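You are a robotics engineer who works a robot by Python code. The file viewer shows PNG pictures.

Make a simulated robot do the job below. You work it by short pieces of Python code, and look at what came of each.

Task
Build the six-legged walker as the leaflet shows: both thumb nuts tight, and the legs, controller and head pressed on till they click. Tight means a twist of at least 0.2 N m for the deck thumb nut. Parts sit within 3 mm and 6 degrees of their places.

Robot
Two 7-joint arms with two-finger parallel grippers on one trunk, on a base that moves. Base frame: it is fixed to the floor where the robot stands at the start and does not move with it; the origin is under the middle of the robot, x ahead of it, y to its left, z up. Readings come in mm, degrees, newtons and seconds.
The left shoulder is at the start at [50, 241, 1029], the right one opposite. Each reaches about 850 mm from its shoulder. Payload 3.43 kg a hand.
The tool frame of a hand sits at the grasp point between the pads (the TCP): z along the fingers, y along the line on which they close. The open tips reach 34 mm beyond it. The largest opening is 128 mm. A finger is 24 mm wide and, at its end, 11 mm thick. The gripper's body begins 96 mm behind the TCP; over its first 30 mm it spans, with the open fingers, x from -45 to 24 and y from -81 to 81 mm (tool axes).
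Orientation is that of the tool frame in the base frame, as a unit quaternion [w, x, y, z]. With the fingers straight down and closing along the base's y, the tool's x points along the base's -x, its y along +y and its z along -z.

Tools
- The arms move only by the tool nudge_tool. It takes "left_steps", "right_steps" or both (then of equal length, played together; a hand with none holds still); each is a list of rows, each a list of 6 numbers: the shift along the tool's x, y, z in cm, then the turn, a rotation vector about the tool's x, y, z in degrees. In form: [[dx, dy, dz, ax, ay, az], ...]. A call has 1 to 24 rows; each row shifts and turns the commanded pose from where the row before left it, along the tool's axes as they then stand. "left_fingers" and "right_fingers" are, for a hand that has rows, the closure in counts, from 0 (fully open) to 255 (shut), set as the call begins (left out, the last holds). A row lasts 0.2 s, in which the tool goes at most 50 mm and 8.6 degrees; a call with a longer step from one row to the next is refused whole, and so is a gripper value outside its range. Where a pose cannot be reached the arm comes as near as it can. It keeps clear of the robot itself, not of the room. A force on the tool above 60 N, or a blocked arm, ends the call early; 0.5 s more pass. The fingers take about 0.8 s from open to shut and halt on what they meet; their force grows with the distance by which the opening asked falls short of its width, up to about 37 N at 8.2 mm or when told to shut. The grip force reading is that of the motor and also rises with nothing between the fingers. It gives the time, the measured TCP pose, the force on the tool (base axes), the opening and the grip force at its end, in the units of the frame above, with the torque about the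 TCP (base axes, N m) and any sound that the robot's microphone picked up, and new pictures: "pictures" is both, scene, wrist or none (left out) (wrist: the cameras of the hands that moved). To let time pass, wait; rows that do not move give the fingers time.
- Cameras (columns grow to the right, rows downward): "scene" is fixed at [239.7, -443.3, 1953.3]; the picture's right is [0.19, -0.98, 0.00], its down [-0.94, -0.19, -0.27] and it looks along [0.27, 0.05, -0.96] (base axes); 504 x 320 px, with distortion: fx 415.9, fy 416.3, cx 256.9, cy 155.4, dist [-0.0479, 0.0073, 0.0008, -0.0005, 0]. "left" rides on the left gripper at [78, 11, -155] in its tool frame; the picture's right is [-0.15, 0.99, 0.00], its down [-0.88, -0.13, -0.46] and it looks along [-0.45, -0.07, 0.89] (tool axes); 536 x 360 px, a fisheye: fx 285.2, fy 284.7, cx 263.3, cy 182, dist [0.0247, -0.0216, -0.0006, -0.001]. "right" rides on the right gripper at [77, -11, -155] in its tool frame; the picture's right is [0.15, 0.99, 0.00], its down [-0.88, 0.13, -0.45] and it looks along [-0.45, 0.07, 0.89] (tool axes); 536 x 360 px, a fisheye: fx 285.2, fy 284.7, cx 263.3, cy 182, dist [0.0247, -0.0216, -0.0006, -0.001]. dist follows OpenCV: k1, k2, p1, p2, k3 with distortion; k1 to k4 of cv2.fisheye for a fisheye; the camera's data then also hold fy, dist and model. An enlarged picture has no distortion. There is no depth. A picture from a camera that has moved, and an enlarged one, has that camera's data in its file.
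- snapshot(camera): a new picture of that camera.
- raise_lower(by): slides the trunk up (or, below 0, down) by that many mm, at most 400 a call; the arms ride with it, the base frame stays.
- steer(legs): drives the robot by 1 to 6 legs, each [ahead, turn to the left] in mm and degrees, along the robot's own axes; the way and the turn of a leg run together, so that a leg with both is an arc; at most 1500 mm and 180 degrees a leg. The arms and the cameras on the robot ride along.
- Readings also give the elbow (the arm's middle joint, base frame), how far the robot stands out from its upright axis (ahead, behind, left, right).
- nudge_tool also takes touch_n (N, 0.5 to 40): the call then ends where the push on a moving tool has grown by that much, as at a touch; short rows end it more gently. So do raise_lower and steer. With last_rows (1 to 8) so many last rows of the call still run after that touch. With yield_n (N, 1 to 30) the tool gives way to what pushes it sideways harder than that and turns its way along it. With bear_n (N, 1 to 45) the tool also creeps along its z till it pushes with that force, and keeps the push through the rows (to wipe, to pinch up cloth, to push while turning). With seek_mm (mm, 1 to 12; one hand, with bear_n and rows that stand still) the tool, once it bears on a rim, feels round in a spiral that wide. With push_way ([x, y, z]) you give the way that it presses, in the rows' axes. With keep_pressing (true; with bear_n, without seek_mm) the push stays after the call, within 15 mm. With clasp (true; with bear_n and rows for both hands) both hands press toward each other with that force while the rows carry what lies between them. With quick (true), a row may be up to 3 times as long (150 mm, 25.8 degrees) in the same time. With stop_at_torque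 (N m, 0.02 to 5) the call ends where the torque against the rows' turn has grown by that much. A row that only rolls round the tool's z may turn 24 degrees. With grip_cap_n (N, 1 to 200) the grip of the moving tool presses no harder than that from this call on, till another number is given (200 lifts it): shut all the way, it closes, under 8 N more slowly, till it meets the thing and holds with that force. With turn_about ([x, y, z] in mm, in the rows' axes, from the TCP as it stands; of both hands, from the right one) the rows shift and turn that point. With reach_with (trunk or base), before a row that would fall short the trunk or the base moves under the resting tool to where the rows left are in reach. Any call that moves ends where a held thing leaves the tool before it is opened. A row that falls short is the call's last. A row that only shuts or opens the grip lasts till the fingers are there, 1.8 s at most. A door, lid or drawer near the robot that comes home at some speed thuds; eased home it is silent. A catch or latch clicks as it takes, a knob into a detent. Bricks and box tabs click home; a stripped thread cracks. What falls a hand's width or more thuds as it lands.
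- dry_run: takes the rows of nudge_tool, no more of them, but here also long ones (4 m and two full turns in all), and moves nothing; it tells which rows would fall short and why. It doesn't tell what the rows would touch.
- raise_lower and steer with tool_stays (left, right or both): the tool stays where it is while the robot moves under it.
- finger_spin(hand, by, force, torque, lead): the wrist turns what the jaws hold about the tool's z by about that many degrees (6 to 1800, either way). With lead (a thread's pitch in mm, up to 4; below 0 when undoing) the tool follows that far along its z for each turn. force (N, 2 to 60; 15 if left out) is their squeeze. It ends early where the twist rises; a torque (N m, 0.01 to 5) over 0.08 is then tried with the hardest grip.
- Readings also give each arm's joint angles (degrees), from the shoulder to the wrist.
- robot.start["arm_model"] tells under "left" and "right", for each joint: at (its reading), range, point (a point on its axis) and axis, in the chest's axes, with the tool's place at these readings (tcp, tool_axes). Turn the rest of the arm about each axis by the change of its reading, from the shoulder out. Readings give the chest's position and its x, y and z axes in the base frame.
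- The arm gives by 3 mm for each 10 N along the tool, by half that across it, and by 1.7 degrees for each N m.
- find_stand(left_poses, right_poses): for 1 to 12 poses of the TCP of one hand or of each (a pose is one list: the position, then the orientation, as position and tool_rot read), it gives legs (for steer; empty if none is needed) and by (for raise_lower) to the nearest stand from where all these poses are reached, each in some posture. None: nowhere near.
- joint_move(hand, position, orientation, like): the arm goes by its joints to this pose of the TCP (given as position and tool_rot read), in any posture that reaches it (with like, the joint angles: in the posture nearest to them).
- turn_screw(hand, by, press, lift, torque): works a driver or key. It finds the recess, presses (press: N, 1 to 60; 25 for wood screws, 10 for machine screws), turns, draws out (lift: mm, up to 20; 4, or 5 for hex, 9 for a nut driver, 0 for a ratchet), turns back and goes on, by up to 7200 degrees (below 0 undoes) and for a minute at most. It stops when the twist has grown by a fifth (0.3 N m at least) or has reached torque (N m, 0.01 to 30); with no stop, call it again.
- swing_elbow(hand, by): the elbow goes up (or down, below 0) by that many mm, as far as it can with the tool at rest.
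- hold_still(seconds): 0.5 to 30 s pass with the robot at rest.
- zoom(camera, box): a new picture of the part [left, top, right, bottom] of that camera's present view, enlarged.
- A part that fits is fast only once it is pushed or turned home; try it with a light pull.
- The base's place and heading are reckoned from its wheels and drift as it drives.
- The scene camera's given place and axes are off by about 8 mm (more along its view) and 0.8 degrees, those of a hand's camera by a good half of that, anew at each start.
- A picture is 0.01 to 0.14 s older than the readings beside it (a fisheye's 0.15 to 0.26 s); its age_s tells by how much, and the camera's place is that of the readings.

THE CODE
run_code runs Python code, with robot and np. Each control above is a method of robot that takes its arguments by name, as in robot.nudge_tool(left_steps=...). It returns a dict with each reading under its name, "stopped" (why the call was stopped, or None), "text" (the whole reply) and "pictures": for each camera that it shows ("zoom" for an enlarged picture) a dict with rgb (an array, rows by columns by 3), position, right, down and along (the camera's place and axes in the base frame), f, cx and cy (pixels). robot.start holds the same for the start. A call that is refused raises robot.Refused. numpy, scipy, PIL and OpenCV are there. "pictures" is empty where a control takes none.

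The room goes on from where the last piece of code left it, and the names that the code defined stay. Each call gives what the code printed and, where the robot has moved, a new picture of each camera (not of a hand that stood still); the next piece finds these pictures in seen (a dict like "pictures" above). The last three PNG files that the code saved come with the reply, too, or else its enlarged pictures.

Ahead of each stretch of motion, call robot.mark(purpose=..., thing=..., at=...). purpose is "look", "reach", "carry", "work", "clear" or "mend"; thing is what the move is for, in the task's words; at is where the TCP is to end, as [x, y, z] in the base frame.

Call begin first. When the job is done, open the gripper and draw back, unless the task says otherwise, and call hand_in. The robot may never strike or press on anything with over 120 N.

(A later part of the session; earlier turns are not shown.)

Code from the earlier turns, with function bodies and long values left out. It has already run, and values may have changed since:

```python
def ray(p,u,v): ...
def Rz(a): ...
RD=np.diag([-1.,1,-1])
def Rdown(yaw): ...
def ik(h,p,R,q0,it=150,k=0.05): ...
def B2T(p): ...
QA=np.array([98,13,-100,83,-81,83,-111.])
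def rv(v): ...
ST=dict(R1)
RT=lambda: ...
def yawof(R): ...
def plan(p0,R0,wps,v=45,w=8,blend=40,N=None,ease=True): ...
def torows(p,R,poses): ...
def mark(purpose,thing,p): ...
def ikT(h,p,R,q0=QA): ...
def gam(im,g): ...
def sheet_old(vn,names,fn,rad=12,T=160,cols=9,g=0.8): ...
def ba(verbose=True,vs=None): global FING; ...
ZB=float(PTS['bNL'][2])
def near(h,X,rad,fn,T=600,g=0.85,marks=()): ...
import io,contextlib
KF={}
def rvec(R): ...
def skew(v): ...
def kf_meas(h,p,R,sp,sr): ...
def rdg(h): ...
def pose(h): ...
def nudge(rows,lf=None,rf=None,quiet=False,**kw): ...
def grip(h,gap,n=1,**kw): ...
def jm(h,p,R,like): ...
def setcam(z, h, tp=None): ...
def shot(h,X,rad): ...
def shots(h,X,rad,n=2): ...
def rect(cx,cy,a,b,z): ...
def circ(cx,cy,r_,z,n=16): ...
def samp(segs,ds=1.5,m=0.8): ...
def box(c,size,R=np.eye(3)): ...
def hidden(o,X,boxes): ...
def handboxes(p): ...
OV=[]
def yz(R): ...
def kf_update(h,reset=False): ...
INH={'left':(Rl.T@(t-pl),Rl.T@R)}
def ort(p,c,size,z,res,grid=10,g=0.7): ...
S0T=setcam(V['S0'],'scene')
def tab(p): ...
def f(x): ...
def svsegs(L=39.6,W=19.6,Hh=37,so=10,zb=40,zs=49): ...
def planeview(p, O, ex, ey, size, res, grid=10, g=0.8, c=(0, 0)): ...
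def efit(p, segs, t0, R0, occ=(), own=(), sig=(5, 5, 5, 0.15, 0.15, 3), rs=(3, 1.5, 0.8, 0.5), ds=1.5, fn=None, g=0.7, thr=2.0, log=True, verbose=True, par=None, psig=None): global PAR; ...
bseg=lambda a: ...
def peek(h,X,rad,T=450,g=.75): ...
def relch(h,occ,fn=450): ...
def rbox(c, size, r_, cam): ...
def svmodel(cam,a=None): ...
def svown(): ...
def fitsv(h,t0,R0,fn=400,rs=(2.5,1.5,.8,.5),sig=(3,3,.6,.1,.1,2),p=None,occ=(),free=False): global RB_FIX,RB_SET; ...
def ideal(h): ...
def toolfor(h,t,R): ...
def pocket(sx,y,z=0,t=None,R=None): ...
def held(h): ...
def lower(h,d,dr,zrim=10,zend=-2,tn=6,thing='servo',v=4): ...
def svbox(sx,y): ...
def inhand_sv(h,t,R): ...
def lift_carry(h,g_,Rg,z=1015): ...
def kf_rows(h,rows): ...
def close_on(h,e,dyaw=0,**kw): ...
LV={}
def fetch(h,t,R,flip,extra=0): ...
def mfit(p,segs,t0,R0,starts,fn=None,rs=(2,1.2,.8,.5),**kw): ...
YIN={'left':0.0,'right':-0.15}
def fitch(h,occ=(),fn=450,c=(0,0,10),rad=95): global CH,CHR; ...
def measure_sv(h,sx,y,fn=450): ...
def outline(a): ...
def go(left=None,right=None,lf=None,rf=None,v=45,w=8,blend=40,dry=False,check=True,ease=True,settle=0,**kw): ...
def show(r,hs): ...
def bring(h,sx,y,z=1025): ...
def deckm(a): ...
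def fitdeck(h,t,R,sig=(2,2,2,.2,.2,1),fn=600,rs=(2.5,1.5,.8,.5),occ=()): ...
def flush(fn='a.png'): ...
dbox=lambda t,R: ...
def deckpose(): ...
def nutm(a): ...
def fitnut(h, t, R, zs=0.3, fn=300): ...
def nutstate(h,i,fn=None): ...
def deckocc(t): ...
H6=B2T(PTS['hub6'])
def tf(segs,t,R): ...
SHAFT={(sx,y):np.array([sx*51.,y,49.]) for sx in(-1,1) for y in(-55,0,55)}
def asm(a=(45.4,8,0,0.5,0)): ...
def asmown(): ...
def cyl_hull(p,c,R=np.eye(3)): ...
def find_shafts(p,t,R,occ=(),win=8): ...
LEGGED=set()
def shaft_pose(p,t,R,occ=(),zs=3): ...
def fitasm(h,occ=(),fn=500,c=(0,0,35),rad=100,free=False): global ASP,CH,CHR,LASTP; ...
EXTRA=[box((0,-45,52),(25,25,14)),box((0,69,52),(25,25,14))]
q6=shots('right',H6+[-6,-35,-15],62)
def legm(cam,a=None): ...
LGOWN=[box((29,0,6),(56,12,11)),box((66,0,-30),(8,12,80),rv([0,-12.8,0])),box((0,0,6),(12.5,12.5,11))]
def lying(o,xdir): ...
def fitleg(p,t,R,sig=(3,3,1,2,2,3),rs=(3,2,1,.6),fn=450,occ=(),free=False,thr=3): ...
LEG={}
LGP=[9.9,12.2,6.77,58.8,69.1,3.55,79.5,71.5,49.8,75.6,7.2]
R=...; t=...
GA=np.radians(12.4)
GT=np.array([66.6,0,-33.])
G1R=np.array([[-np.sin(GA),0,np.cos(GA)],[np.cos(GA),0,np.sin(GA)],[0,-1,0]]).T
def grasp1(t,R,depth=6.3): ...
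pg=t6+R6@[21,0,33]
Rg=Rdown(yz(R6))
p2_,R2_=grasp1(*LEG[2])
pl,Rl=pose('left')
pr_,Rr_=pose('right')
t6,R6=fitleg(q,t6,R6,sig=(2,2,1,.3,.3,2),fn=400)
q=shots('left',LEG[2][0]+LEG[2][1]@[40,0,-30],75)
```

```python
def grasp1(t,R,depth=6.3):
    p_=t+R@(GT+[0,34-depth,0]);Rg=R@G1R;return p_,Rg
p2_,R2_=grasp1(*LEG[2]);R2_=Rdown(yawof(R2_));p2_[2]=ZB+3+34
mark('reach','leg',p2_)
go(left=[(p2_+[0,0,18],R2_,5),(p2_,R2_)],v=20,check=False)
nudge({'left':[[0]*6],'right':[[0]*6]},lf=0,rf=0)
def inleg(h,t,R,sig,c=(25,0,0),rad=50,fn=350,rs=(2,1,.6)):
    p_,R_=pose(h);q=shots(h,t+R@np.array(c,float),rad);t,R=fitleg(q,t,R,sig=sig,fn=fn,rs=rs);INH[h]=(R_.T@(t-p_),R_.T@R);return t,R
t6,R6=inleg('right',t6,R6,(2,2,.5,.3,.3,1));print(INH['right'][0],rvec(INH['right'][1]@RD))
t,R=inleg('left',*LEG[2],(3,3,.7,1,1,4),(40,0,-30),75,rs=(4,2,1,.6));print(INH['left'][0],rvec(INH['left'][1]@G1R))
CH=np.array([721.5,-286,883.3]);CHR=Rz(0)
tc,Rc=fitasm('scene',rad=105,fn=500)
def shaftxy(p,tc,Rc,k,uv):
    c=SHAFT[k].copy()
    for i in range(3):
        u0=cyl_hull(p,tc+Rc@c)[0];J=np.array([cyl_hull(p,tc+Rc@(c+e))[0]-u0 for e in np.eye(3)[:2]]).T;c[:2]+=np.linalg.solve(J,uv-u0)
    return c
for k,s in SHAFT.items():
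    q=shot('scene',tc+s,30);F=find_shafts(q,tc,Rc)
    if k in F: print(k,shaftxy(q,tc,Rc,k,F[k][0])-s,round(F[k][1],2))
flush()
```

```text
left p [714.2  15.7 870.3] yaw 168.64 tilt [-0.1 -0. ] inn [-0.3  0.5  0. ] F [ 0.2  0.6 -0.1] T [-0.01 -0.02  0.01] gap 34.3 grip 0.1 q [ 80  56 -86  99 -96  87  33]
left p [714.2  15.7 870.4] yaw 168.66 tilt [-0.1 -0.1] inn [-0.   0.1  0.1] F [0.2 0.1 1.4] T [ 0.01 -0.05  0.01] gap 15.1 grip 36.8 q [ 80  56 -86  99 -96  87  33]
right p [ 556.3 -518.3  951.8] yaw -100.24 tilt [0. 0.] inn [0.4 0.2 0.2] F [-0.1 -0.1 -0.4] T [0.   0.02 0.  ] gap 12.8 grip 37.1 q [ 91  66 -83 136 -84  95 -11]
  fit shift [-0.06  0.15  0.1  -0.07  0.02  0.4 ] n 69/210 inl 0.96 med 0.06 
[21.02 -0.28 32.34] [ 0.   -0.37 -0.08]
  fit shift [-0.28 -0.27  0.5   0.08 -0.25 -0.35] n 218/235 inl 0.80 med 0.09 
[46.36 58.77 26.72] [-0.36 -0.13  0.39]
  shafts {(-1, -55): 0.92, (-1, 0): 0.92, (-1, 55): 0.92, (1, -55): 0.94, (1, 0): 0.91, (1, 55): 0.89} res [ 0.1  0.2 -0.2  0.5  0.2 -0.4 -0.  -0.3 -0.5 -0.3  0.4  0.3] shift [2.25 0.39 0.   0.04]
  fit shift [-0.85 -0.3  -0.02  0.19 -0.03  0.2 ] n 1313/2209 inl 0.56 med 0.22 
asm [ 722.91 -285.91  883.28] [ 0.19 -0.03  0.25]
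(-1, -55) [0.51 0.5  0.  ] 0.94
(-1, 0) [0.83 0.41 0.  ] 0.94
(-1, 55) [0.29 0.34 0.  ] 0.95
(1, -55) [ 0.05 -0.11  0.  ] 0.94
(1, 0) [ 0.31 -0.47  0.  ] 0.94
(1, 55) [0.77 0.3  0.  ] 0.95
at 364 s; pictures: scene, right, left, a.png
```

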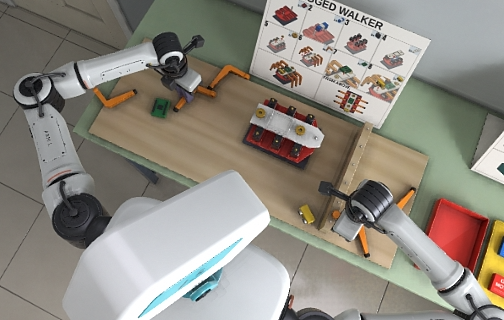

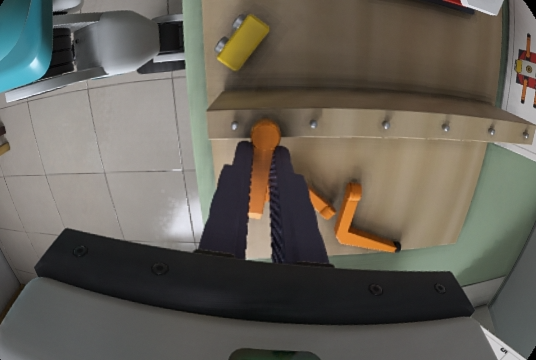

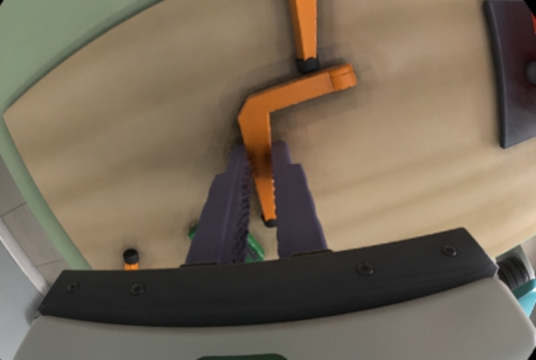

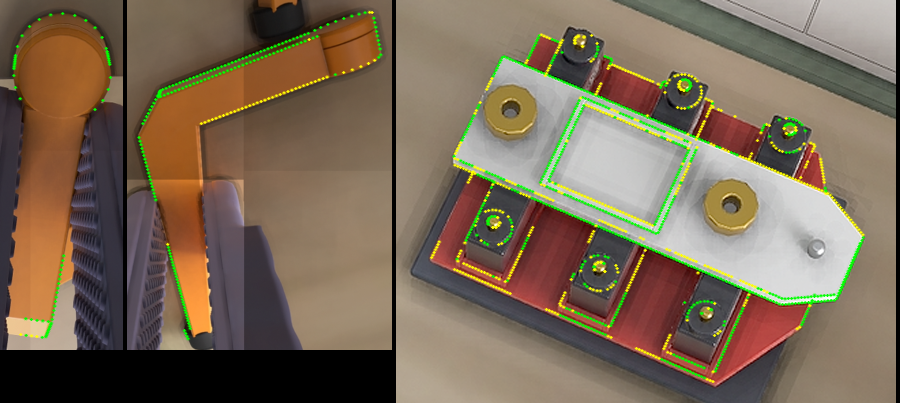

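```python
off={(-1,-55):(.05,.34),(-1,0):(.37,.25),(-1,55):(-.17,.18),(1,-55):(-.41,-.27),(1,0):(-.15,-.63),(1,55):(.31,.14)}
for k in SHAFT: SHAFT[k]=np.array([k[0]*51+off[k][0],k[1]+off[k][1],49.])
ASP=[45,9,0.1,0.45,0.05];CH=np.array([722,-286,883.3]);CHR=Rz(0.1)
LEGPTS=np.array([(x,y,z) for x,z in((-10,0),(-10,12),(10,0),(30,0),(30,12),(59,12),(69,3.5),(60,-35),(74,-35),(68,-82),(83,-82)) for y in(-8,8)],float)
def handpts(h,gap):
    s=1 if h=='left' else -1;g=gap/2
    P_=[(x,a*(g+d),z) for x in(-12,12) for a in(-1,1) for d,z in((0,34),(11,34),(17,-10),(17,-80))]
    P_+=[(x,y,z) for x in(-45,-10,26) for y in(-85,-40,0,40,85) for z in(-92,-130,-170)]+[(x,s*11+y,z) for x in(55,105) for y in(-24,24) for z in(-140,-190)]
    P_+=[(55*np.cos(a),55*np.sin(a),z) for a in np.arange(8)*np.pi/4 for z in(-200,-240,-285)]
    return np.array(P_,float)
def obstacles():
    B=[('board',box((675,-230,ZB-20),(440,1200,40))),('rack',box((677,-491.5,ZB+45),(305,22,92))),('chassis',box(CH+[0,-12,-5],(134,196,130))),('chest',box((300,-272,1150),(200,330,500))),('leaflet',box((866+75+5,-324,826+130),(10,422,300),rv([0,30,0])))]
    for k in LEGGED: B.append(('leg%s'%(k,),box(CH+[k[0]*98,k[1],5],(76,20,96))))
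    return B+OBST
OBST=[('head',box((552,-437,ZB+18),(50,50,36))),('ctrl',box((655,70,ZB+8),(60,54,16)))]
def cloud(h,p,R,gap,part):
    X=handpts(h,gap)
    if part is not None: ti,Ri=INH[h];X=np.r_[X,part@Ri.T+ti]
    return X@R.T+p
def clearance(W,gaps,parts={},v=45,w=8,blend=40,skip=(1,1)):
    S={h:pose(h) for h in('left','right')};N=max(len(plan(*S[h],W[h],v,w,blend)) for h in W)
    PL={h:(plan(*S[h],W[h],v,w,blend,N) if h in W else [S[h]]*N) for h in S};out={}
    for i in range(N):
        C={h:cloud(h,*PL[h][i],gaps.get(h,ST[h+'_finger_gap']),parts.get(h)) for h in S}
        for h in W:
            for n,(c,hs,R) in obstacles():
                d=np.linalg.norm(np.maximum(np.abs((C[h]-c)@R)-hs,0),axis=1).min();out.setdefault((h,n),[]).append(int(d))
        out.setdefault('hands',[]).append(int(np.linalg.norm(C['left'][:,None]-C['right'][None],axis=2).min()))
    for k,d in out.items():
        if min(d)<30: print(k,[min(x,99) for x in d])
def legtarget(k,z,t=None,R=None):
    t=CH if t is None else t;R=CHR if R is None else R
    return t+R@(SHAFT[k]+[0,0,z]),Rz(yz(R)+(0 if k[0]>0 else 180))
pr_,Rr_=pose('right');pl,Rl=pose('left')
g_,Rg=toolfor('right',*legtarget((-1,-55),7))
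HOL=(np.array([690,-180,1025.]),Rz(0));hp,hR=toolfor('left',*HOL)
W={'right':[(np.r_[pr_[:2],1065],Rr_,12),(np.r_[g_[:2],1065],Rg,40),(g_,Rg)],'left':[(pl+[0,0,110],Rl,45),(hp,hR)]}
clearance(W,{},{'left':LEGPTS,'right':LEGPTS});go(**W,dry=True);flush()
```

```text
('right', 'board') [22, 57, 92, 99, 99, 99, 99, 99, 99, 99, 99, 99, 99, 99, 99, 95, 60, 34, 23]
('right', 'rack') [11, 46, 61, 58, 45, 33, 26, 26, 26, 27, 38, 53, 71, 90, 99, 99, 99, 99, 99]
('right', 'chassis') [99, 99, 99, 99, 99, 99, 99, 99, 98, 93, 90, 81, 71, 65, 59, 53, 31, 4, 0]
('left', 'board') [23, 66, 97, 99, 99, 98, 96, 93, 92, 91, 91, 92, 93, 95, 97, 99, 99, 99, 96]
('left', 'chassis') [99, 99, 99, 99, 99, 92, 87, 83, 81, 81, 82, 81, 72, 62, 53, 41, 27, 16, 12]
('left', 'ctrl') [14, 52, 83, 91, 94, 98, 99, 99, 99, 99, 99, 99, 99, 99, 99, 99, 99, 88, 84]
19 rows; every row is in reach
at 364 s; pictures: scene, a.png
```

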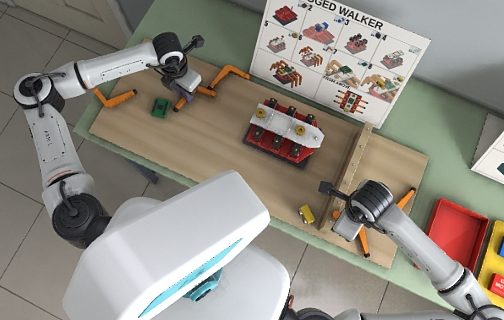

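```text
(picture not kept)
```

```python
HOL=(np.array([690,-170,1025.]),Rz(0));hp,hR=toolfor('left',*HOL)
W['left']=[(pl+[0,0,110],Rl,45),(hp,hR)]
mark('carry','leg',g_)
go(**W,v=38,settle=3)
def legocc(t,R): return [box(t+R@[0,0,6],(22,22,13),R),box(t+R@[38,0,6],(64,15,13),R),box(t+R@[66,0,-35],(20,16,90),R@rv([0,-12.8,0]))]
def measure_leg(h,k,fn=550,refit=True):
    t,R=held(h)
    if refit: t,R=inleg(h,t,R,(1,.5,.15,.2,.2,.5),fn=fn and 300,rs=(1.2,.8,.5))
    tc,Rc=fitasm(h,legocc(t,R),fn,c=(k[0]*15,k[1]*.4,35),rad=95)
    tp,Rp=legtarget(k,0,tc,Rc);d=Rc.T@(t-tp);dr=rvec(R@Rp.T);print('hub in tool',INH[h][0],'off shaft top',d,dr);return d,dr
d,dr=measure_leg('right',(-1,-55));flush()
```

```text
left p [ 757.5 -142.3  992.2] yaw 90.40 tilt [  0.4 -57.3] inn [0.7 0.9 0.6] F [-0.2  0.3 -0.7] T [0.   0.   0.01] gap 15.1 grip 37.2 q [  48   47  -52   76  -26   69 -105]
right p [ 650.5 -341.2  972.1] yaw 179.90 tilt [0.4 0. ] inn [ 0.8 -0.2  0.8] F [-0.3  0.3 -0.1] T [-0.    0.01 -0.01] gap 12.8 grip 37.0 q [101  26 -93 105 -80  89  79]
  fit shift [0.03 0.01 0.02 0.   0.04 0.06] n 69/210 inl 0.99 med 0.08 
  shafts {(-1, 0): 0.96, (-1, 55): 0.95} res [-0.  0.  0. -0.] shift [0.45 0.61 1.27 0.14]
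  fit shift [ 0.41  0.17 -0.83  0.15 -0.02 -0.15] n 903/2209 inl 0.88 med 0.06 
asm [ 722.86 -285.22  883.75] [ 0.15 -0.02  0.09]
hub in tool [21.04 -0.28 32.32] off shaft top [-0.17 -0.87  7.35] [ 0.02  0.02 -0.04]
at 368 s; pictures: scene, right, left, a.png
```

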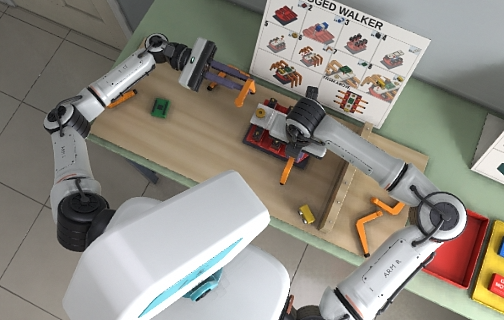

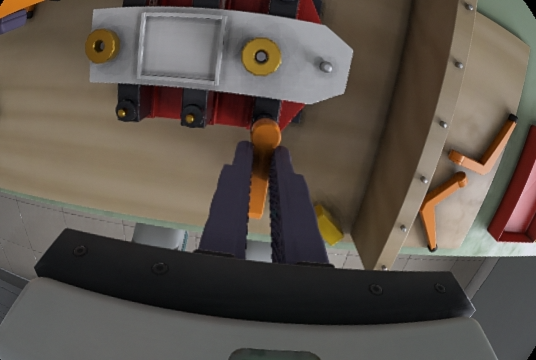

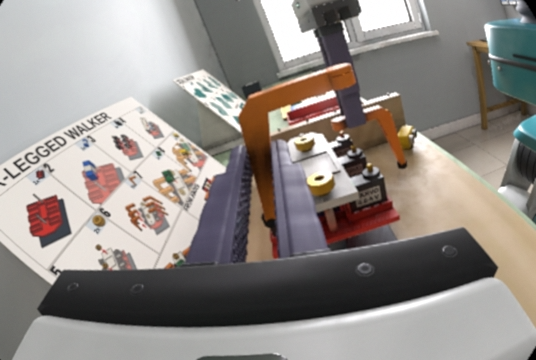

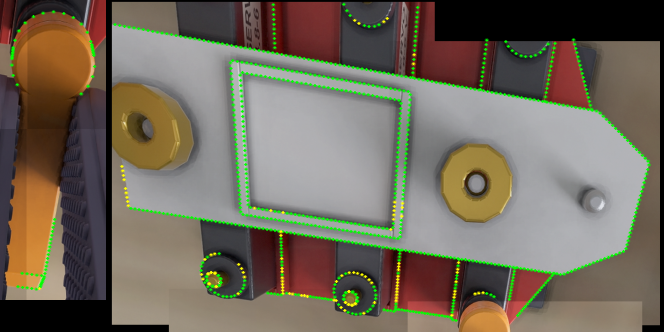

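```python
t,R=held('right')
q=peek('left',t+[-8,0,-4],28,600)
q=shot('left',t+R@[40,0,-30],70)
t_,R_=fitleg(q,t,R,sig=(3,.5,3,.2,3,.2),rs=(4,2,1,.6),fn=450,occ=handboxes({'tool':pose('right'),'gap':13})+legocc(*held('left')));print(t_-t,rvec(R_@R.T));flush()
```

```text
fit shift [-1.78  0.08 -2.59 -0.02 -0.02 -0.11] n 282/359 inl 0.79 med 0.12 
[-1.78  0.08 -2.59] [-0.02 -0.02 -0.11]
at 368 s; pictures: a.png
```

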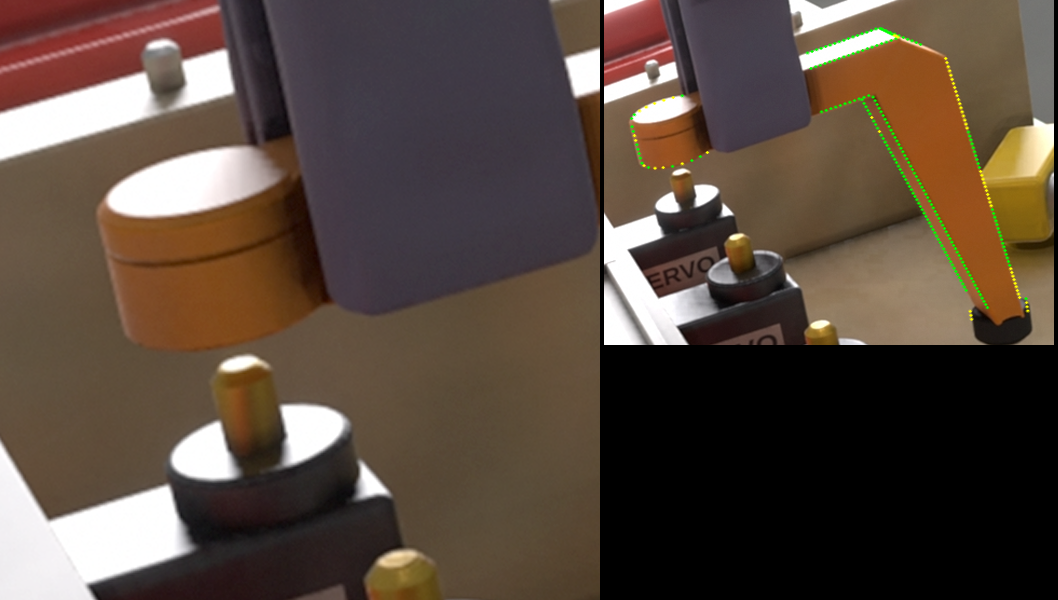

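```python
q=shot('left',t+[0,0,-4],30);k=(-1,-55)
def cylsil(cam,c,r_,z0,z1):
    az=np.arctan2(cam[1]-c[1],cam[0]-c[0]);return [((c[0]+r_*np.cos(az+s*np.pi/2),c[1]+r_*np.sin(az+s*np.pi/2),z0),(c[0]+r_*np.cos(az+s*np.pi/2),c[1]+r_*np.sin(az+s*np.pi/2),z1)) for s in(-1,1)]
s0=CH+CHR@SHAFT[k]+(t_-t)*[1,0,1];cam=q['position']-s0
S=cylsil(cam,(0,0),3,-8,-2)*3+cylsil(cam,(0,0),9,-12.5,-9.5)*2+circ(0,0,8.7,-9,24)+circ(0,0,1.7,0,8)
ts_,_=efit(q,S,s0,np.eye(3),sig=(3,.01,3,.01,.01,.01),rs=(2,1,.6),ds=.6,fn=400,own=[box((0,0,-5),(5,5,8))])
th_,Rh_=fitleg(q,t_,R_,sig=(2,.01,2,.01,.01,.01),rs=(1.5,1,.6),fn=400,occ=handboxes({'tool':pose('right'),'gap':13}))
print('hub - shaft top, side view',th_-ts_);flush()
```

```text
fit shift [ 0.69 -0.   -1.13 -0.    0.   -0.  ] n 80/116 inl 0.41 med 0.30 
  fit shift [ 0.62  0.   -0.11 -0.   -0.   -0.  ] n 50/359 inl 0.94 med 0.12 
hub - shaft top, side view [-0.26 -0.94  8.2 ]
at 368 s; pictures: a.png
```

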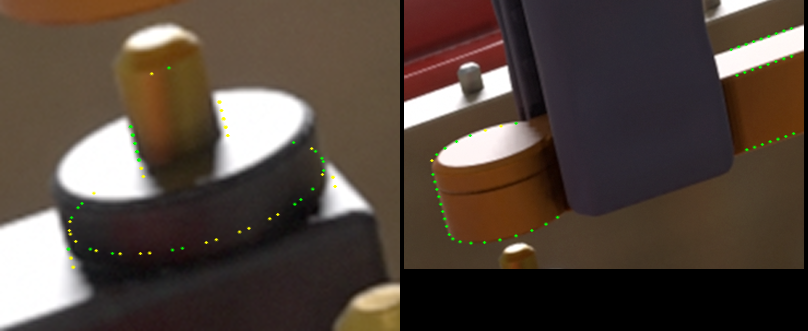

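```python
q=peek('left',t+[-8,0,-4],28,600);OV.clear()
def ony(p,u,v,y):
    o,d=ray(p,u,v);return o+d*(y-o[1])/d[1]
print([ony(q,u,v,t[1]) for u,v in((197,184),(224,314))],[ony(q,u,v,t[1]+.87) for u,v in((243,365),(256,441),(260,447))]);flush()
```

```text
[array([ 670.74, -340.97,  949.65]), array([ 671.1 , -340.97,  936.74])] [array([ 670.62, -340.1 ,  931.68]), array([ 671.09, -340.1 ,  924.02]), array([ 670.85, -340.1 ,  923.33])]
at 368 s; pictures: a.png
```

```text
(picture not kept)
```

```python
def lower_leg(h,d,dr,tn=6,zend=-11):
    p,R=pose(h);t,_=held(h);Rn=rv([0,0,-dr[2]])@R;c=t+rv([0,0,-dr[2]])@(p-t)-CHR@[d[0],d[1],0]
    mark('carry','leg',c-[0,0,d[2]+9])
    P1=plan(p,R,[(c-[0,0,max(d[2]-3,0)],Rn)],2.5,4,ease=False);P2=plan(*P1[-1],[(c-[0,0,d[2]-zend],Rn)],2.5,4,ease=False)
    return nudge({h:torows(p,R,P1+P2)},touch_n=tn)
r=lower_leg('right',d,dr)
peek('left',t+[-8,0,-12],28,500);flush()
```

```text
right p [ 651.2 -340.6  959.6] yaw 179.89 tilt [0.2 0. ] inn [ 0.5 -0.2  5.9] F [2.7 1.6 1.4] T [-0.    0.09  0.02] gap 12.8 grip 37.2 q [100  25 -94 105 -81  88  79]
  t 370.2 stopped stopped in row 7 (right hand): the force on the tool changed by as much as was asked; the commanded pose now lies on the row's line, as far along as the tool got ['heard: snap']
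at 370 s; pictures: scene, right, a.png
```

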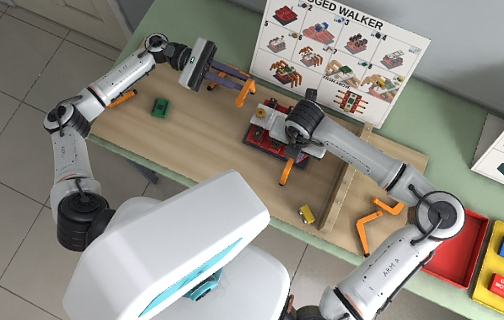

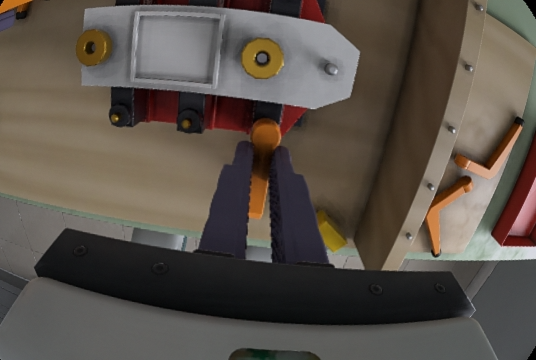

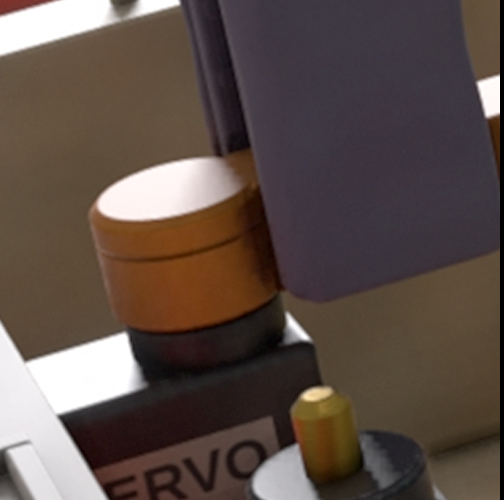

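```python
d,dr=measure_leg('right',(-1,-55),fn=None)
mark('work','leg',pose('right')[0])
def zr(h): return rdg(h)[0][2]+KF[h]['d'][2]/2
z0=zr('right')
r=nudge({'right':[[0]*6]*4},bear_n=12);print('sank',z0-zr('right'))
d,dr=measure_leg('right',(-1,-55),fn=None)
peek('left',t+[-8,0,-12],22,400)
flush()
```

```text
fit shift [0.01 0.03 0.02 0.   0.04 0.03] n 69/210 inl 0.93 med 0.10 
  shafts {(-1, 0): 0.94, (-1, 55): 0.95} res [-0.  0.  0. -0.] shift [-0.52 -0.14  0.89  0.07]
  fit shift [ 0.67  0.11 -0.49  0.17 -0.1  -0.09] n 890/2209 inl 0.83 med 0.06 
asm [ 723.01 -285.24  884.14] [ 0.17 -0.1   0.07]
hub in tool [21.05 -0.31 32.3 ] off shaft top [ 0.33 -0.19 -5.49] [ 0.05  0.21 -0.01]
right p [ 651.1 -340.6  959.5] yaw 179.86 tilt [0.2 0.1] inn [-0.1 -0.  -0.1] F [ 2.1 -0.9 11.6] T [-0.1   0.23  0.02] gap 12.8 grip 37.0 q [100  25 -94 105 -81  88  79]
sank 0.08745955165738906
  fit shift [0.01 0.01 0.02 0.   0.04 0.01] n 70/210 inl 0.99 med 0.08 
  shafts {(-1, 0): 0.93, (-1, 55): 0.95} res [-0.  0.  0. -0.] shift [-0.66 -0.11  0.42  0.09]
  fit shift [ 0.62  0.05 -0.52  0.16 -0.07 -0.11] n 887/2209 inl 0.85 med 0.06 
asm [ 722.96 -285.31  884.04] [ 0.16 -0.07  0.05]
hub in tool [21.06 -0.32 32.29] off shaft top [ 0.31 -0.16 -5.49] [ 0.06  0.26 -0.01]
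at 371 s; pictures: scene, a.png
```

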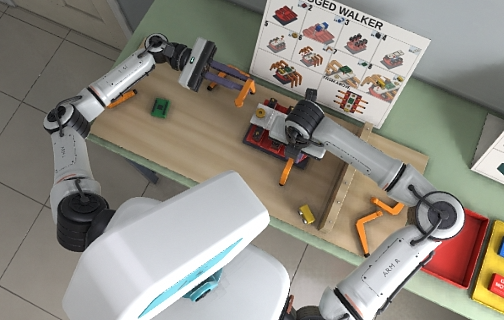

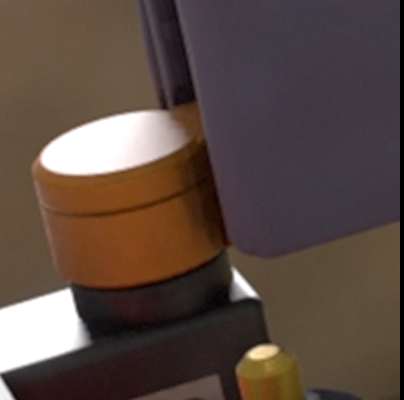

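```python
z0=zr('right')
r=nudge({'right':[[0,0,-0.13,0,0,0]]*5+[[0]*6]*2});print('rose',zr('right')-z0)
peek('left',t+[-8,0,-12],22,400)
flush()
```

```text
right p [ 651.1 -340.6  966. ] yaw 179.86 tilt [0.2 0.1] inn [ 0.   0.1 -6.4] F [ 4.6  0.5 -1. ] T [0.05 0.1  0.01] gap 12.8 grip 37.0 q [100  25 -94 105 -81  88  79]
rose 0.07683965126659587
at 373 s; pictures: scene, a.png
```

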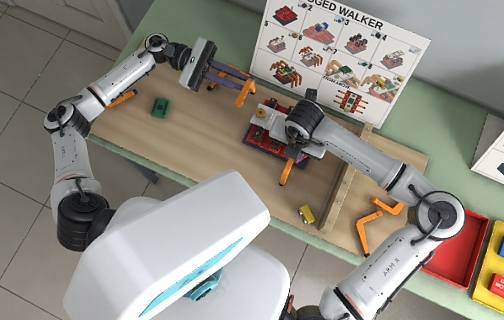

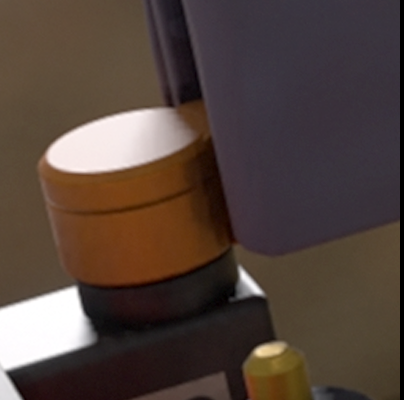

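```python
r=nudge({'right':[[0,0,-0.1,0,0,0]]*2+[[0]*6]*2});print('rose',zr('right')-z0,r['right_mean force'])
assert zr('right')-z0<0.9
mark('clear','leg',pose('right')[0])
nudge({'right':[[0,0,0.15,0,0,0],[0]*6,[0]*6]},rf=30);kf_update('right',0.05)
LEGGED.add((-1,-55));EXTRA+=[box((-51,-55,46),(20,20,12)),box((-85,-55,46),(66,14,12))]
peek('left',t+[-30,0,-30],65,400);flush()
```

```text
right p [ 651.1 -340.6  968. ] yaw 179.86 tilt [0.2 0.1] inn [ 0.1 -0.  -8.3] F [ 1.2 -0.  -7. ] T [0.03 0.11 0.01] gap 12.8 grip 37.8 q [100  25 -94 105 -81  88  79]
rose 0.19961061086223708 [1.31, 0.88, -6.47]
right p [ 650.7 -340.9  964.2] yaw 179.82 tilt [0.3 0.1] inn [-0.7 -0.5 -4.4] F [ 0.1  0.2 -0.2] T [ 0.02 -0.03 -0.04] gap 29.7 grip 0.0 q [100  26 -94 106 -81  88  79]
at 374 s; pictures: scene, right, a.png
```

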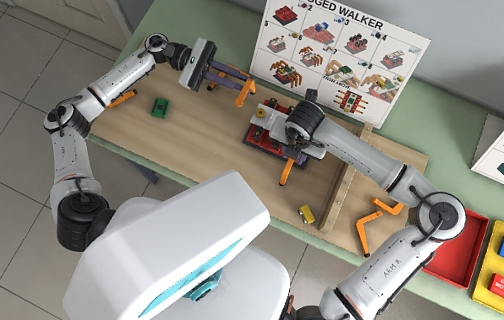

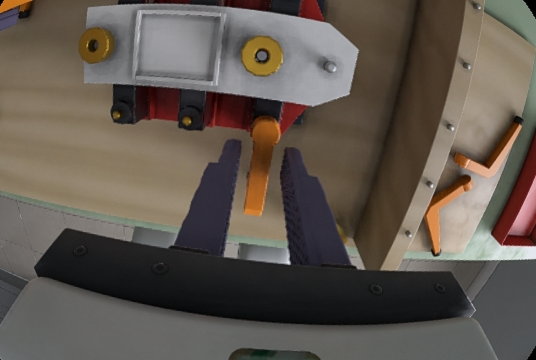

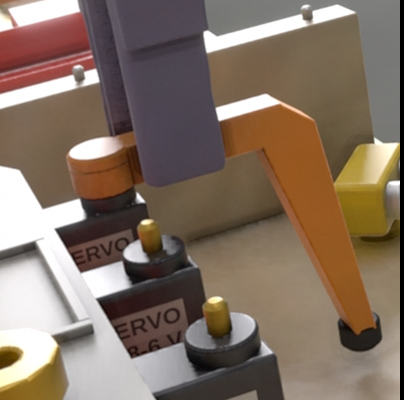

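```python
tq,Rq=legtarget((-1,-55),-9)
q=shots('left',CH+[-60,-10,20],75)
hb=handboxes({'tool':pose('right'),'gap':30})+legocc(*held('left'))
tS,RS=efit(q,asm(ASP),CH+[-1,0,-0.5],CHR,own=asmown(),occ=hb,sig=(2,2,2,.2,.2,.3),log=False,thr=2.5,rs=(2,1.2,.8,.5),fn=600)
tl,Rl_=fitleg(q,tS+RS@(SHAFT[(-1,-55)]+[0,0,-8.5]),Rq,sig=(2,.05,2,.1,2,.1),occ=hb,fn=400,free=True);print('seated hub in chassis',RS.T@(tl-tS),rvec(Rl_@Rq.T))
tc,Rc=fitasm('right',fn=None,c=(-15,-22,35))
q=shots('right',tq+Rq@[25,0,0],50)
tl2,_=fitleg(q,tc+Rc@(SHAFT[(-1,-55)]*[1,1,0]+[0,0,(RS.T@(tl-tS))[2]]),Rq,sig=(.3,.3,.01,.1,.1,1),fn=350,free=True);print(Rc.T@(tl2-tc));flush()
```

```text
fit shift [ 0.55  0.32 -0.4   0.16 -0.05 -0.08] n 404/2209 inl 0.86 med 0.08 
  fit shift [-0.95  0.    1.07 -0.    0.23 -0.02] n 278/359 inl 0.93 med 0.06 [10.02 12.41  6.48 58.77 69.42  3.34 79.29 71.59 49.78 75.92  7.26]
seated hub in chassis [-51.9  -54.66  41.57] [-0.    0.23 -0.02]
  shafts {(-1, 0): 0.94, (-1, 55): 0.94} res [-0.  0.  0. -0.] shift [ 0.23 -0.29  0.12  0.04]
  fit shift [ 0.52 -0.04 -0.66  0.08 -0.02 -0.15] n 910/2209 inl 0.85 med 0.06 
asm [ 723.71 -285.63  883.5 ] [ 0.08 -0.02 -0.06]
  fit shift [-0.22 -0.19  0.   -0.    0.01 -0.57] n 100/176 inl 0.76 med 0.11 [10.04 12.21  6.79 58.81 69.95  4.1  79.5  71.5  49.8  75.59  7.09]
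[-51.17 -54.85  41.57]
at 374 s; pictures: a.png
```

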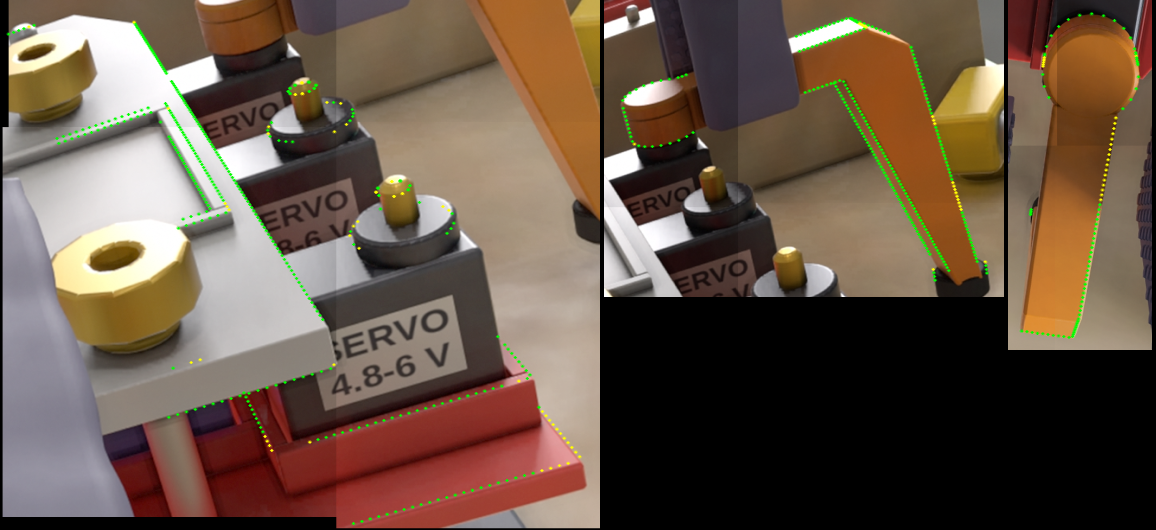

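```python
LGP=[10.03,12.3,6.7,58.8,69.7,3.7,79.4,71.5,49.8,75.7,7.2];CH=np.array([722.5,-285.8,883.4]);CHR=Rz(0.05)
def grasp2(t,R): return t+R@[21,0,33],Rdown(yz(R))
def refit1(h):
    t,R=inleg(h,*held(h),(1.5,1.5,1.5,1.5,1.5,1.5),(40,0,-30),75,fn=300);print('held leg',t,rvec(R@Rz(-yz(R))),yz(R));return t,R
t,R=refit1('left')
g_,Rg=grasp2(t,R);pr_,Rr_=pose('right')
W={'right':[(pr_+[0,0,70],Rr_@rv([0,0,-10]),30),((700,-260,1105),Rdown(-70),50),(g_+[0,0,50],Rg,10),(g_+[0,0,30],Rg)]}
clearance(W,{},{'left':LEGPTS})
mark('reach','leg',g_);go(**W,settle=2)
def see2(h,t,R):
    q=shots(h,t+R@[25,0,0],50);t2,R2=fitleg(q,t,R,sig=(3,3,1,.3,.3,2),fn=350,rs=(4,2,1,.6));print('seen',t2-t,yz(R2)-yz(R));return t2,R2
t2,R2=see2('right',t,R);flush()
```

```text
fit shift [-0.73  0.48  0.13 -0.13 -0.    1.3 ] n 207/236 inl 0.90 med 0.06 
held leg [ 689.87 -168.85 1025.61] [-0.12  0.03  0.  ] 1.3436422853640917
('right', 'chassis') [6, 44, 59, 66, 72, 77, 83, 89, 94, 99, 99, 99, 99, 99, 99, 99, 99, 99, 99, 99, 99, 99, 99, 99, 99]
('right', 'leg(-1, -55)') [14, 51, 65, 73, 79, 84, 91, 98, 99, 99, 99, 99, 99, 99, 99, 99, 99, 99, 99, 99, 99, 99, 99, 99, 99]
hands [87, 99, 99, 99, 99, 99, 99, 99, 99, 95, 93, 89, 82, 73, 64, 56, 48, 42, 38, 37, 36, 36, 36, 30, 18]
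right p [ 709.2 -167.2 1086.9] yaw 1.66 tilt [-0.1 -0.3] inn [ 0.6  0.9 -0.1] F [-0.3 -0.5 -0.7] T [-0.03 -0.01  0.03] gap 29.7 grip 0.0 q [ 108  -14  -82   50  -79  104 -116]
  fit shift [ 0.05 -3.99  0.38  0.07 -0.05 -0.41] n 99/177 inl 0.62 med 0.21 
seen [ 0.05 -3.99  0.38] -0.4099304213263406
at 380 s; pictures: scene, right, a.png
```

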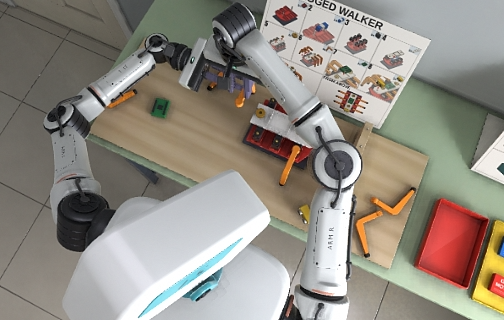

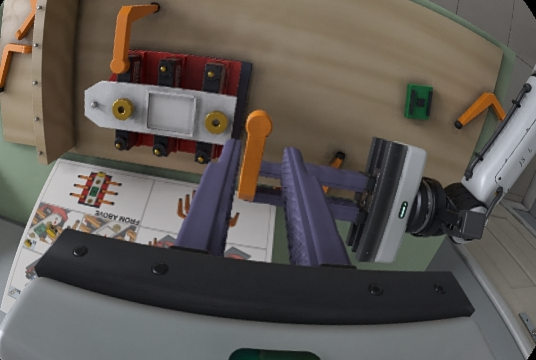

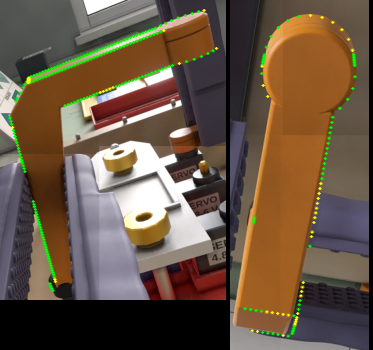

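```python
q=shots('right',t2+R2@[25,0,0],50);t2,R2=fitleg(q,t2,R2,sig=(3,3,3,.3,.3,2),fn=350,rs=(2,1,.6));print(t2-t,yz(R2))
g_,Rg=grasp2(t2,R2)
mark('reach','leg',g_);go(right=[(g_+[0,0,18],Rg,4),(g_,Rg)],v=14,check=False,settle=1)
t2,R2=see2('right',t2,R2);pr_,Rr_=pose('right');print('in tool',Rr_.T@(t2-pr_),yz(R2)-yawof(Rr_))
peek('left',t+[25,0,0],45,450);flush()
```

```text
fit shift [-0.74  0.09  1.88 -0.02 -0.05 -1.3 ] n 222/292 inl 0.64 med 0.14 
[-0.68 -3.91  2.26] -0.36958545364065
right p [ 710.6 -173.  1061.3] yaw -0.38 tilt [-0.1  0. ] inn [ 1.  -0.4  0.8] F [-0.3  0.8 -1.3] T [-0.01 -0.01 -0.01] gap 29.7 grip 0.0 q [ 105  -12  -83   54  -80  101 -112]
  fit shift [-1.36 -0.84 -0.66  0.01  0.04  0.07] n 127/211 inl 0.83 med 0.10 
seen [-1.36 -0.84 -0.66] 0.0718540765567045
in tool [22.7  -0.74 34.08] 0.08585916845182806
at 381 s; pictures: scene, right, a.png
```

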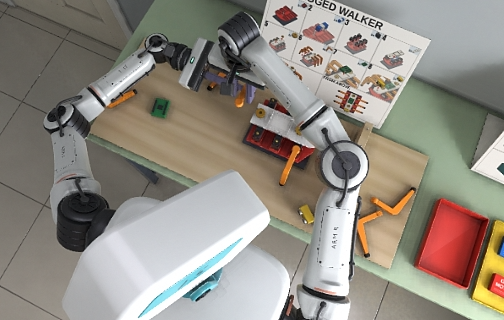

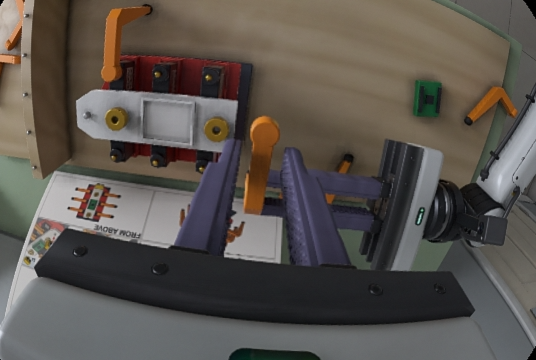

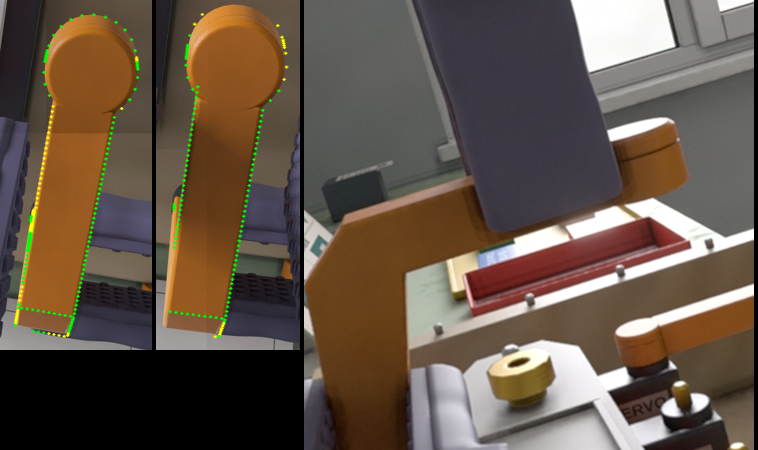

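```python
def inleg(h,t,R,sig,c=(22,0,0),rad=58,fn=350,rs=(2,1,.6)):
    p_,R_=pose(h);q=shots(h,t+R@np.array(c,float),rad);t,R=fitleg(q,t,R,sig=sig,fn=fn,rs=rs);INH[h]=(R_.T@(t-p_),R_.T@R);return t,R
def see2(h,t,R,zs=1.5):
    q=shots(h,t+R@[22,0,0],58);t2,R2=fitleg(q,t,R,sig=(3,3,zs,.3,.3,2),fn=300,rs=(4,2.5,1.5,1,.6));print('seen',t2-t,yz(R2)-yz(R));return t2,R2
def take(h2,h1,t2,R2):
    p_,R_=pose(h2);e=R_.T@(t2-p_);mark('reach','leg',p_)
    nudge({h2:[[0,(e[1]-YIN[h2])/10,0,0,0,0]]},0,0)
    mark('clear','leg',pose(h1)[0]);grip(h1,36)
    kf_update(h2);p_,R_=pose(h2);e[1]=YIN[h2]
    t,R=inleg(h2,p_+R_@e,R_@RD,(2,.7,.8,.3,.3,.7),fn=300);print('in tool',INH[h2][0],rvec(INH[h2][1]@RD))
t2,R2=see2('right',t2,R2)
take('right','left',t2,R2)
pl,Rl=pose('left');pr_,Rr_=pose('right')
q=shots('left',held('right')[0]+[40,0,-30],75);t_,R_=fitleg(q,*held('right'),sig=(3,.3,3,.2,3,.2),rs=(3,2,1,.6),fn=300,occ=handboxes({'tool':pose('right'),'gap':13}));print('side view',t_-held('right')[0],rvec(R_@held('right')[1].T))
g_,Rg=toolfor('right',*legtarget((1,-55),7))
p3,R3_=grasp1(*LEG[3]);R3_=Rdown(yawof(R3_));p3[2]=ZB+3+34
W={'right':[(pr_+[0,-35,8],Rr_,15),(np.r_[g_[:2],1066],Rg,30),(g_,Rg)],'left':[(pl+[0,55,0],Rl,25),(p3+[-20,0,130],R3_,40),(p3+[0,0,38],R3_)]}
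clearance(W,{},{'right':LEGPTS},v=38);go(**W,dry=True);flush()
```

```text
fit shift [ 0.92  0.05 -1.35 -0.07  0.05 -0.  ] n 103/177 inl 0.87 med 0.08 
seen [ 0.92  0.05 -1.35] -0.0011703776144690314
right p [ 711.2 -173.3 1061.7] yaw -0.39 tilt [-0.   0.1] inn [1.8 0.7 1.2] F [ 0.2  0.3 -0.4] T [ 0.02 -0.03  0.04] gap 12.8 grip 36.7 q [ 105  -11  -83   56  -80  101 -112]
left p [ 757.6 -142.3  992.3] yaw 90.42 tilt [  0.4 -57.3] inn [0.1 0.1 0.2] F [ 0.8 -0.8 -0.1] T [-0.04  0.    0.02] gap 36.1 grip 0.0 q [  48   47  -52   76  -26   69 -105]
  fit shift [ 0.18 -0.16 -0.06 -0.01  0.02  0.33] n 71/211 inl 0.82 med 0.05 
in tool [21.59 -0.31 35.49] [ 0.01  0.02 -0.33]
  fit shift [ 0.57 -0.02 -1.78  0.01 -0.13  0.02] n 165/236 inl 0.79 med 0.06 
side view [ 0.57 -0.02 -1.78] [ 0.01 -0.13  0.02]
('right', 'board') [99, 99, 99, 99, 99, 99, 99, 99, 99, 99, 99, 99, 99, 86, 71, 55, 40, 28, 24]
('right', 'chassis') [11, 6, 8, 8, 8, 7, 7, 13, 20, 28, 36, 44, 49, 49, 43, 27, 12, 0, 0]
('right', 'leaflet') [99, 99, 99, 99, 99, 99, 99, 99, 97, 90, 82, 74, 63, 54, 47, 39, 31, 25, 23]
hands [20, 62, 81, 94, 99, 99, 99, 99, 99, 99, 99, 99, 99, 99, 99, 99, 99, 99, 99]
19 rows; every row is in reach
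at 383 s; pictures: scene, right, left, a.png
```

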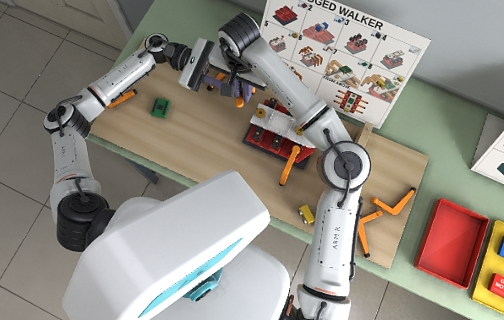

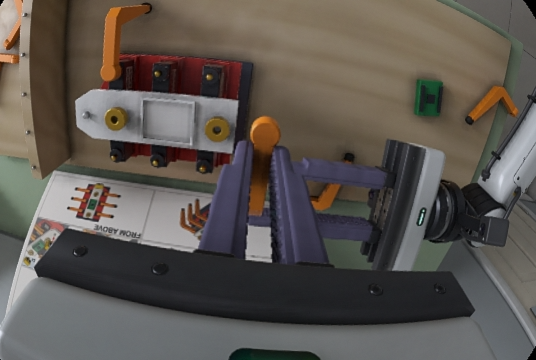

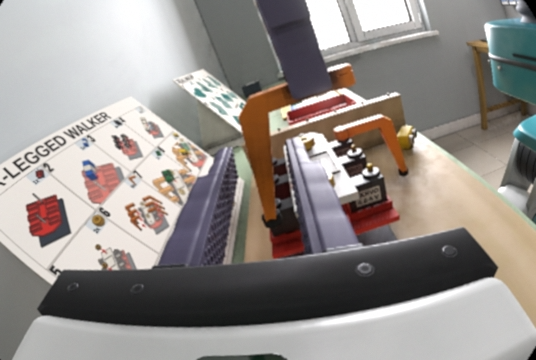

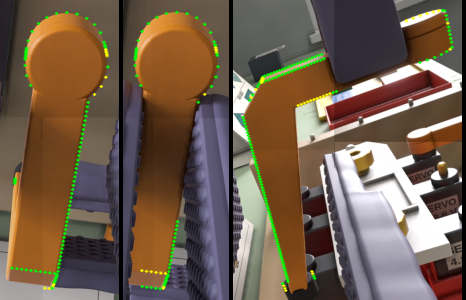

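```python
W['right']=[(pr_+[5,-25,22],Rr_,12),(np.r_[g_[:2],1082],Rg,35),(g_,Rg)]
mark('carry','leg',g_);go(**W,v=38,lf=32,settle=3)
d,dr=measure_leg('right',(1,-55),fn=450)
q=shots('left',LEG[3][0]+LEG[3][1]@[40,0,-30],78);LEG[3]=fitleg(q,*LEG[3],sig=(3,3,2,4,4,2),rs=(4,2.5,1.5,1,.6));print(LEG[3][0],yz(LEG[3][1]),LEG[3][1][:,1]*57.3);flush()
```

```text
left p [810.  -47.3 908.1] yaw 165.29 tilt [-0.1  0.1] inn [-0.9 -0.8 -0.4] F [0.  0.7 0.3] T [0.01 0.02 0.01] gap 31.8 grip 0.1 q [ 89  34 -90  72 -91  89  24]
right p [ 794.7 -341.5  974.3] yaw -0.36 tilt [ 0.  -0.1] inn [ 0.  -0.9 -0.8] F [-0.7  0.1 -0.9] T [ 0.02  0.   -0.01] gap 12.8 grip 36.9 q [  95   12  -88   65  -87   95 -127]
  fit shift [ 0.01  0.   -0.   -0.    0.01 -0.04] n 66/177 inl 0.77 med 0.05 
  shafts {(-1, 0): 0.96, (-1, 55): 0.97, (1, 0): 0.99, (1, 55): 0.97} res [ 0.   0.1  0.1  0.  -0.   0.  -0.  -0.1] shift [-1.33 -1.5   1.81  0.41]
  fit shift [ 0.21  0.12 -1.21  0.03 -0.05 -0.27] n 1006/2209 inl 0.86 med 0.07 
asm [ 721.38 -287.18  884.  ] [ 0.03 -0.05  0.19]
hub in tool [21.58 -0.3  35.49] off shaft top [1.03 0.6  5.76] [-0.06  0.01 -0.25]
  fit shift [ 4.48 -0.3  -0.62  4.9  -2.19 -0.37] n 282/298 inl 0.74 med 0.13 
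[ 845.57 -114.51  842.06] 87.4025017124811 [-2.54 -5.83 56.95]
at 388 s; pictures: scene, right, left, a.png
```

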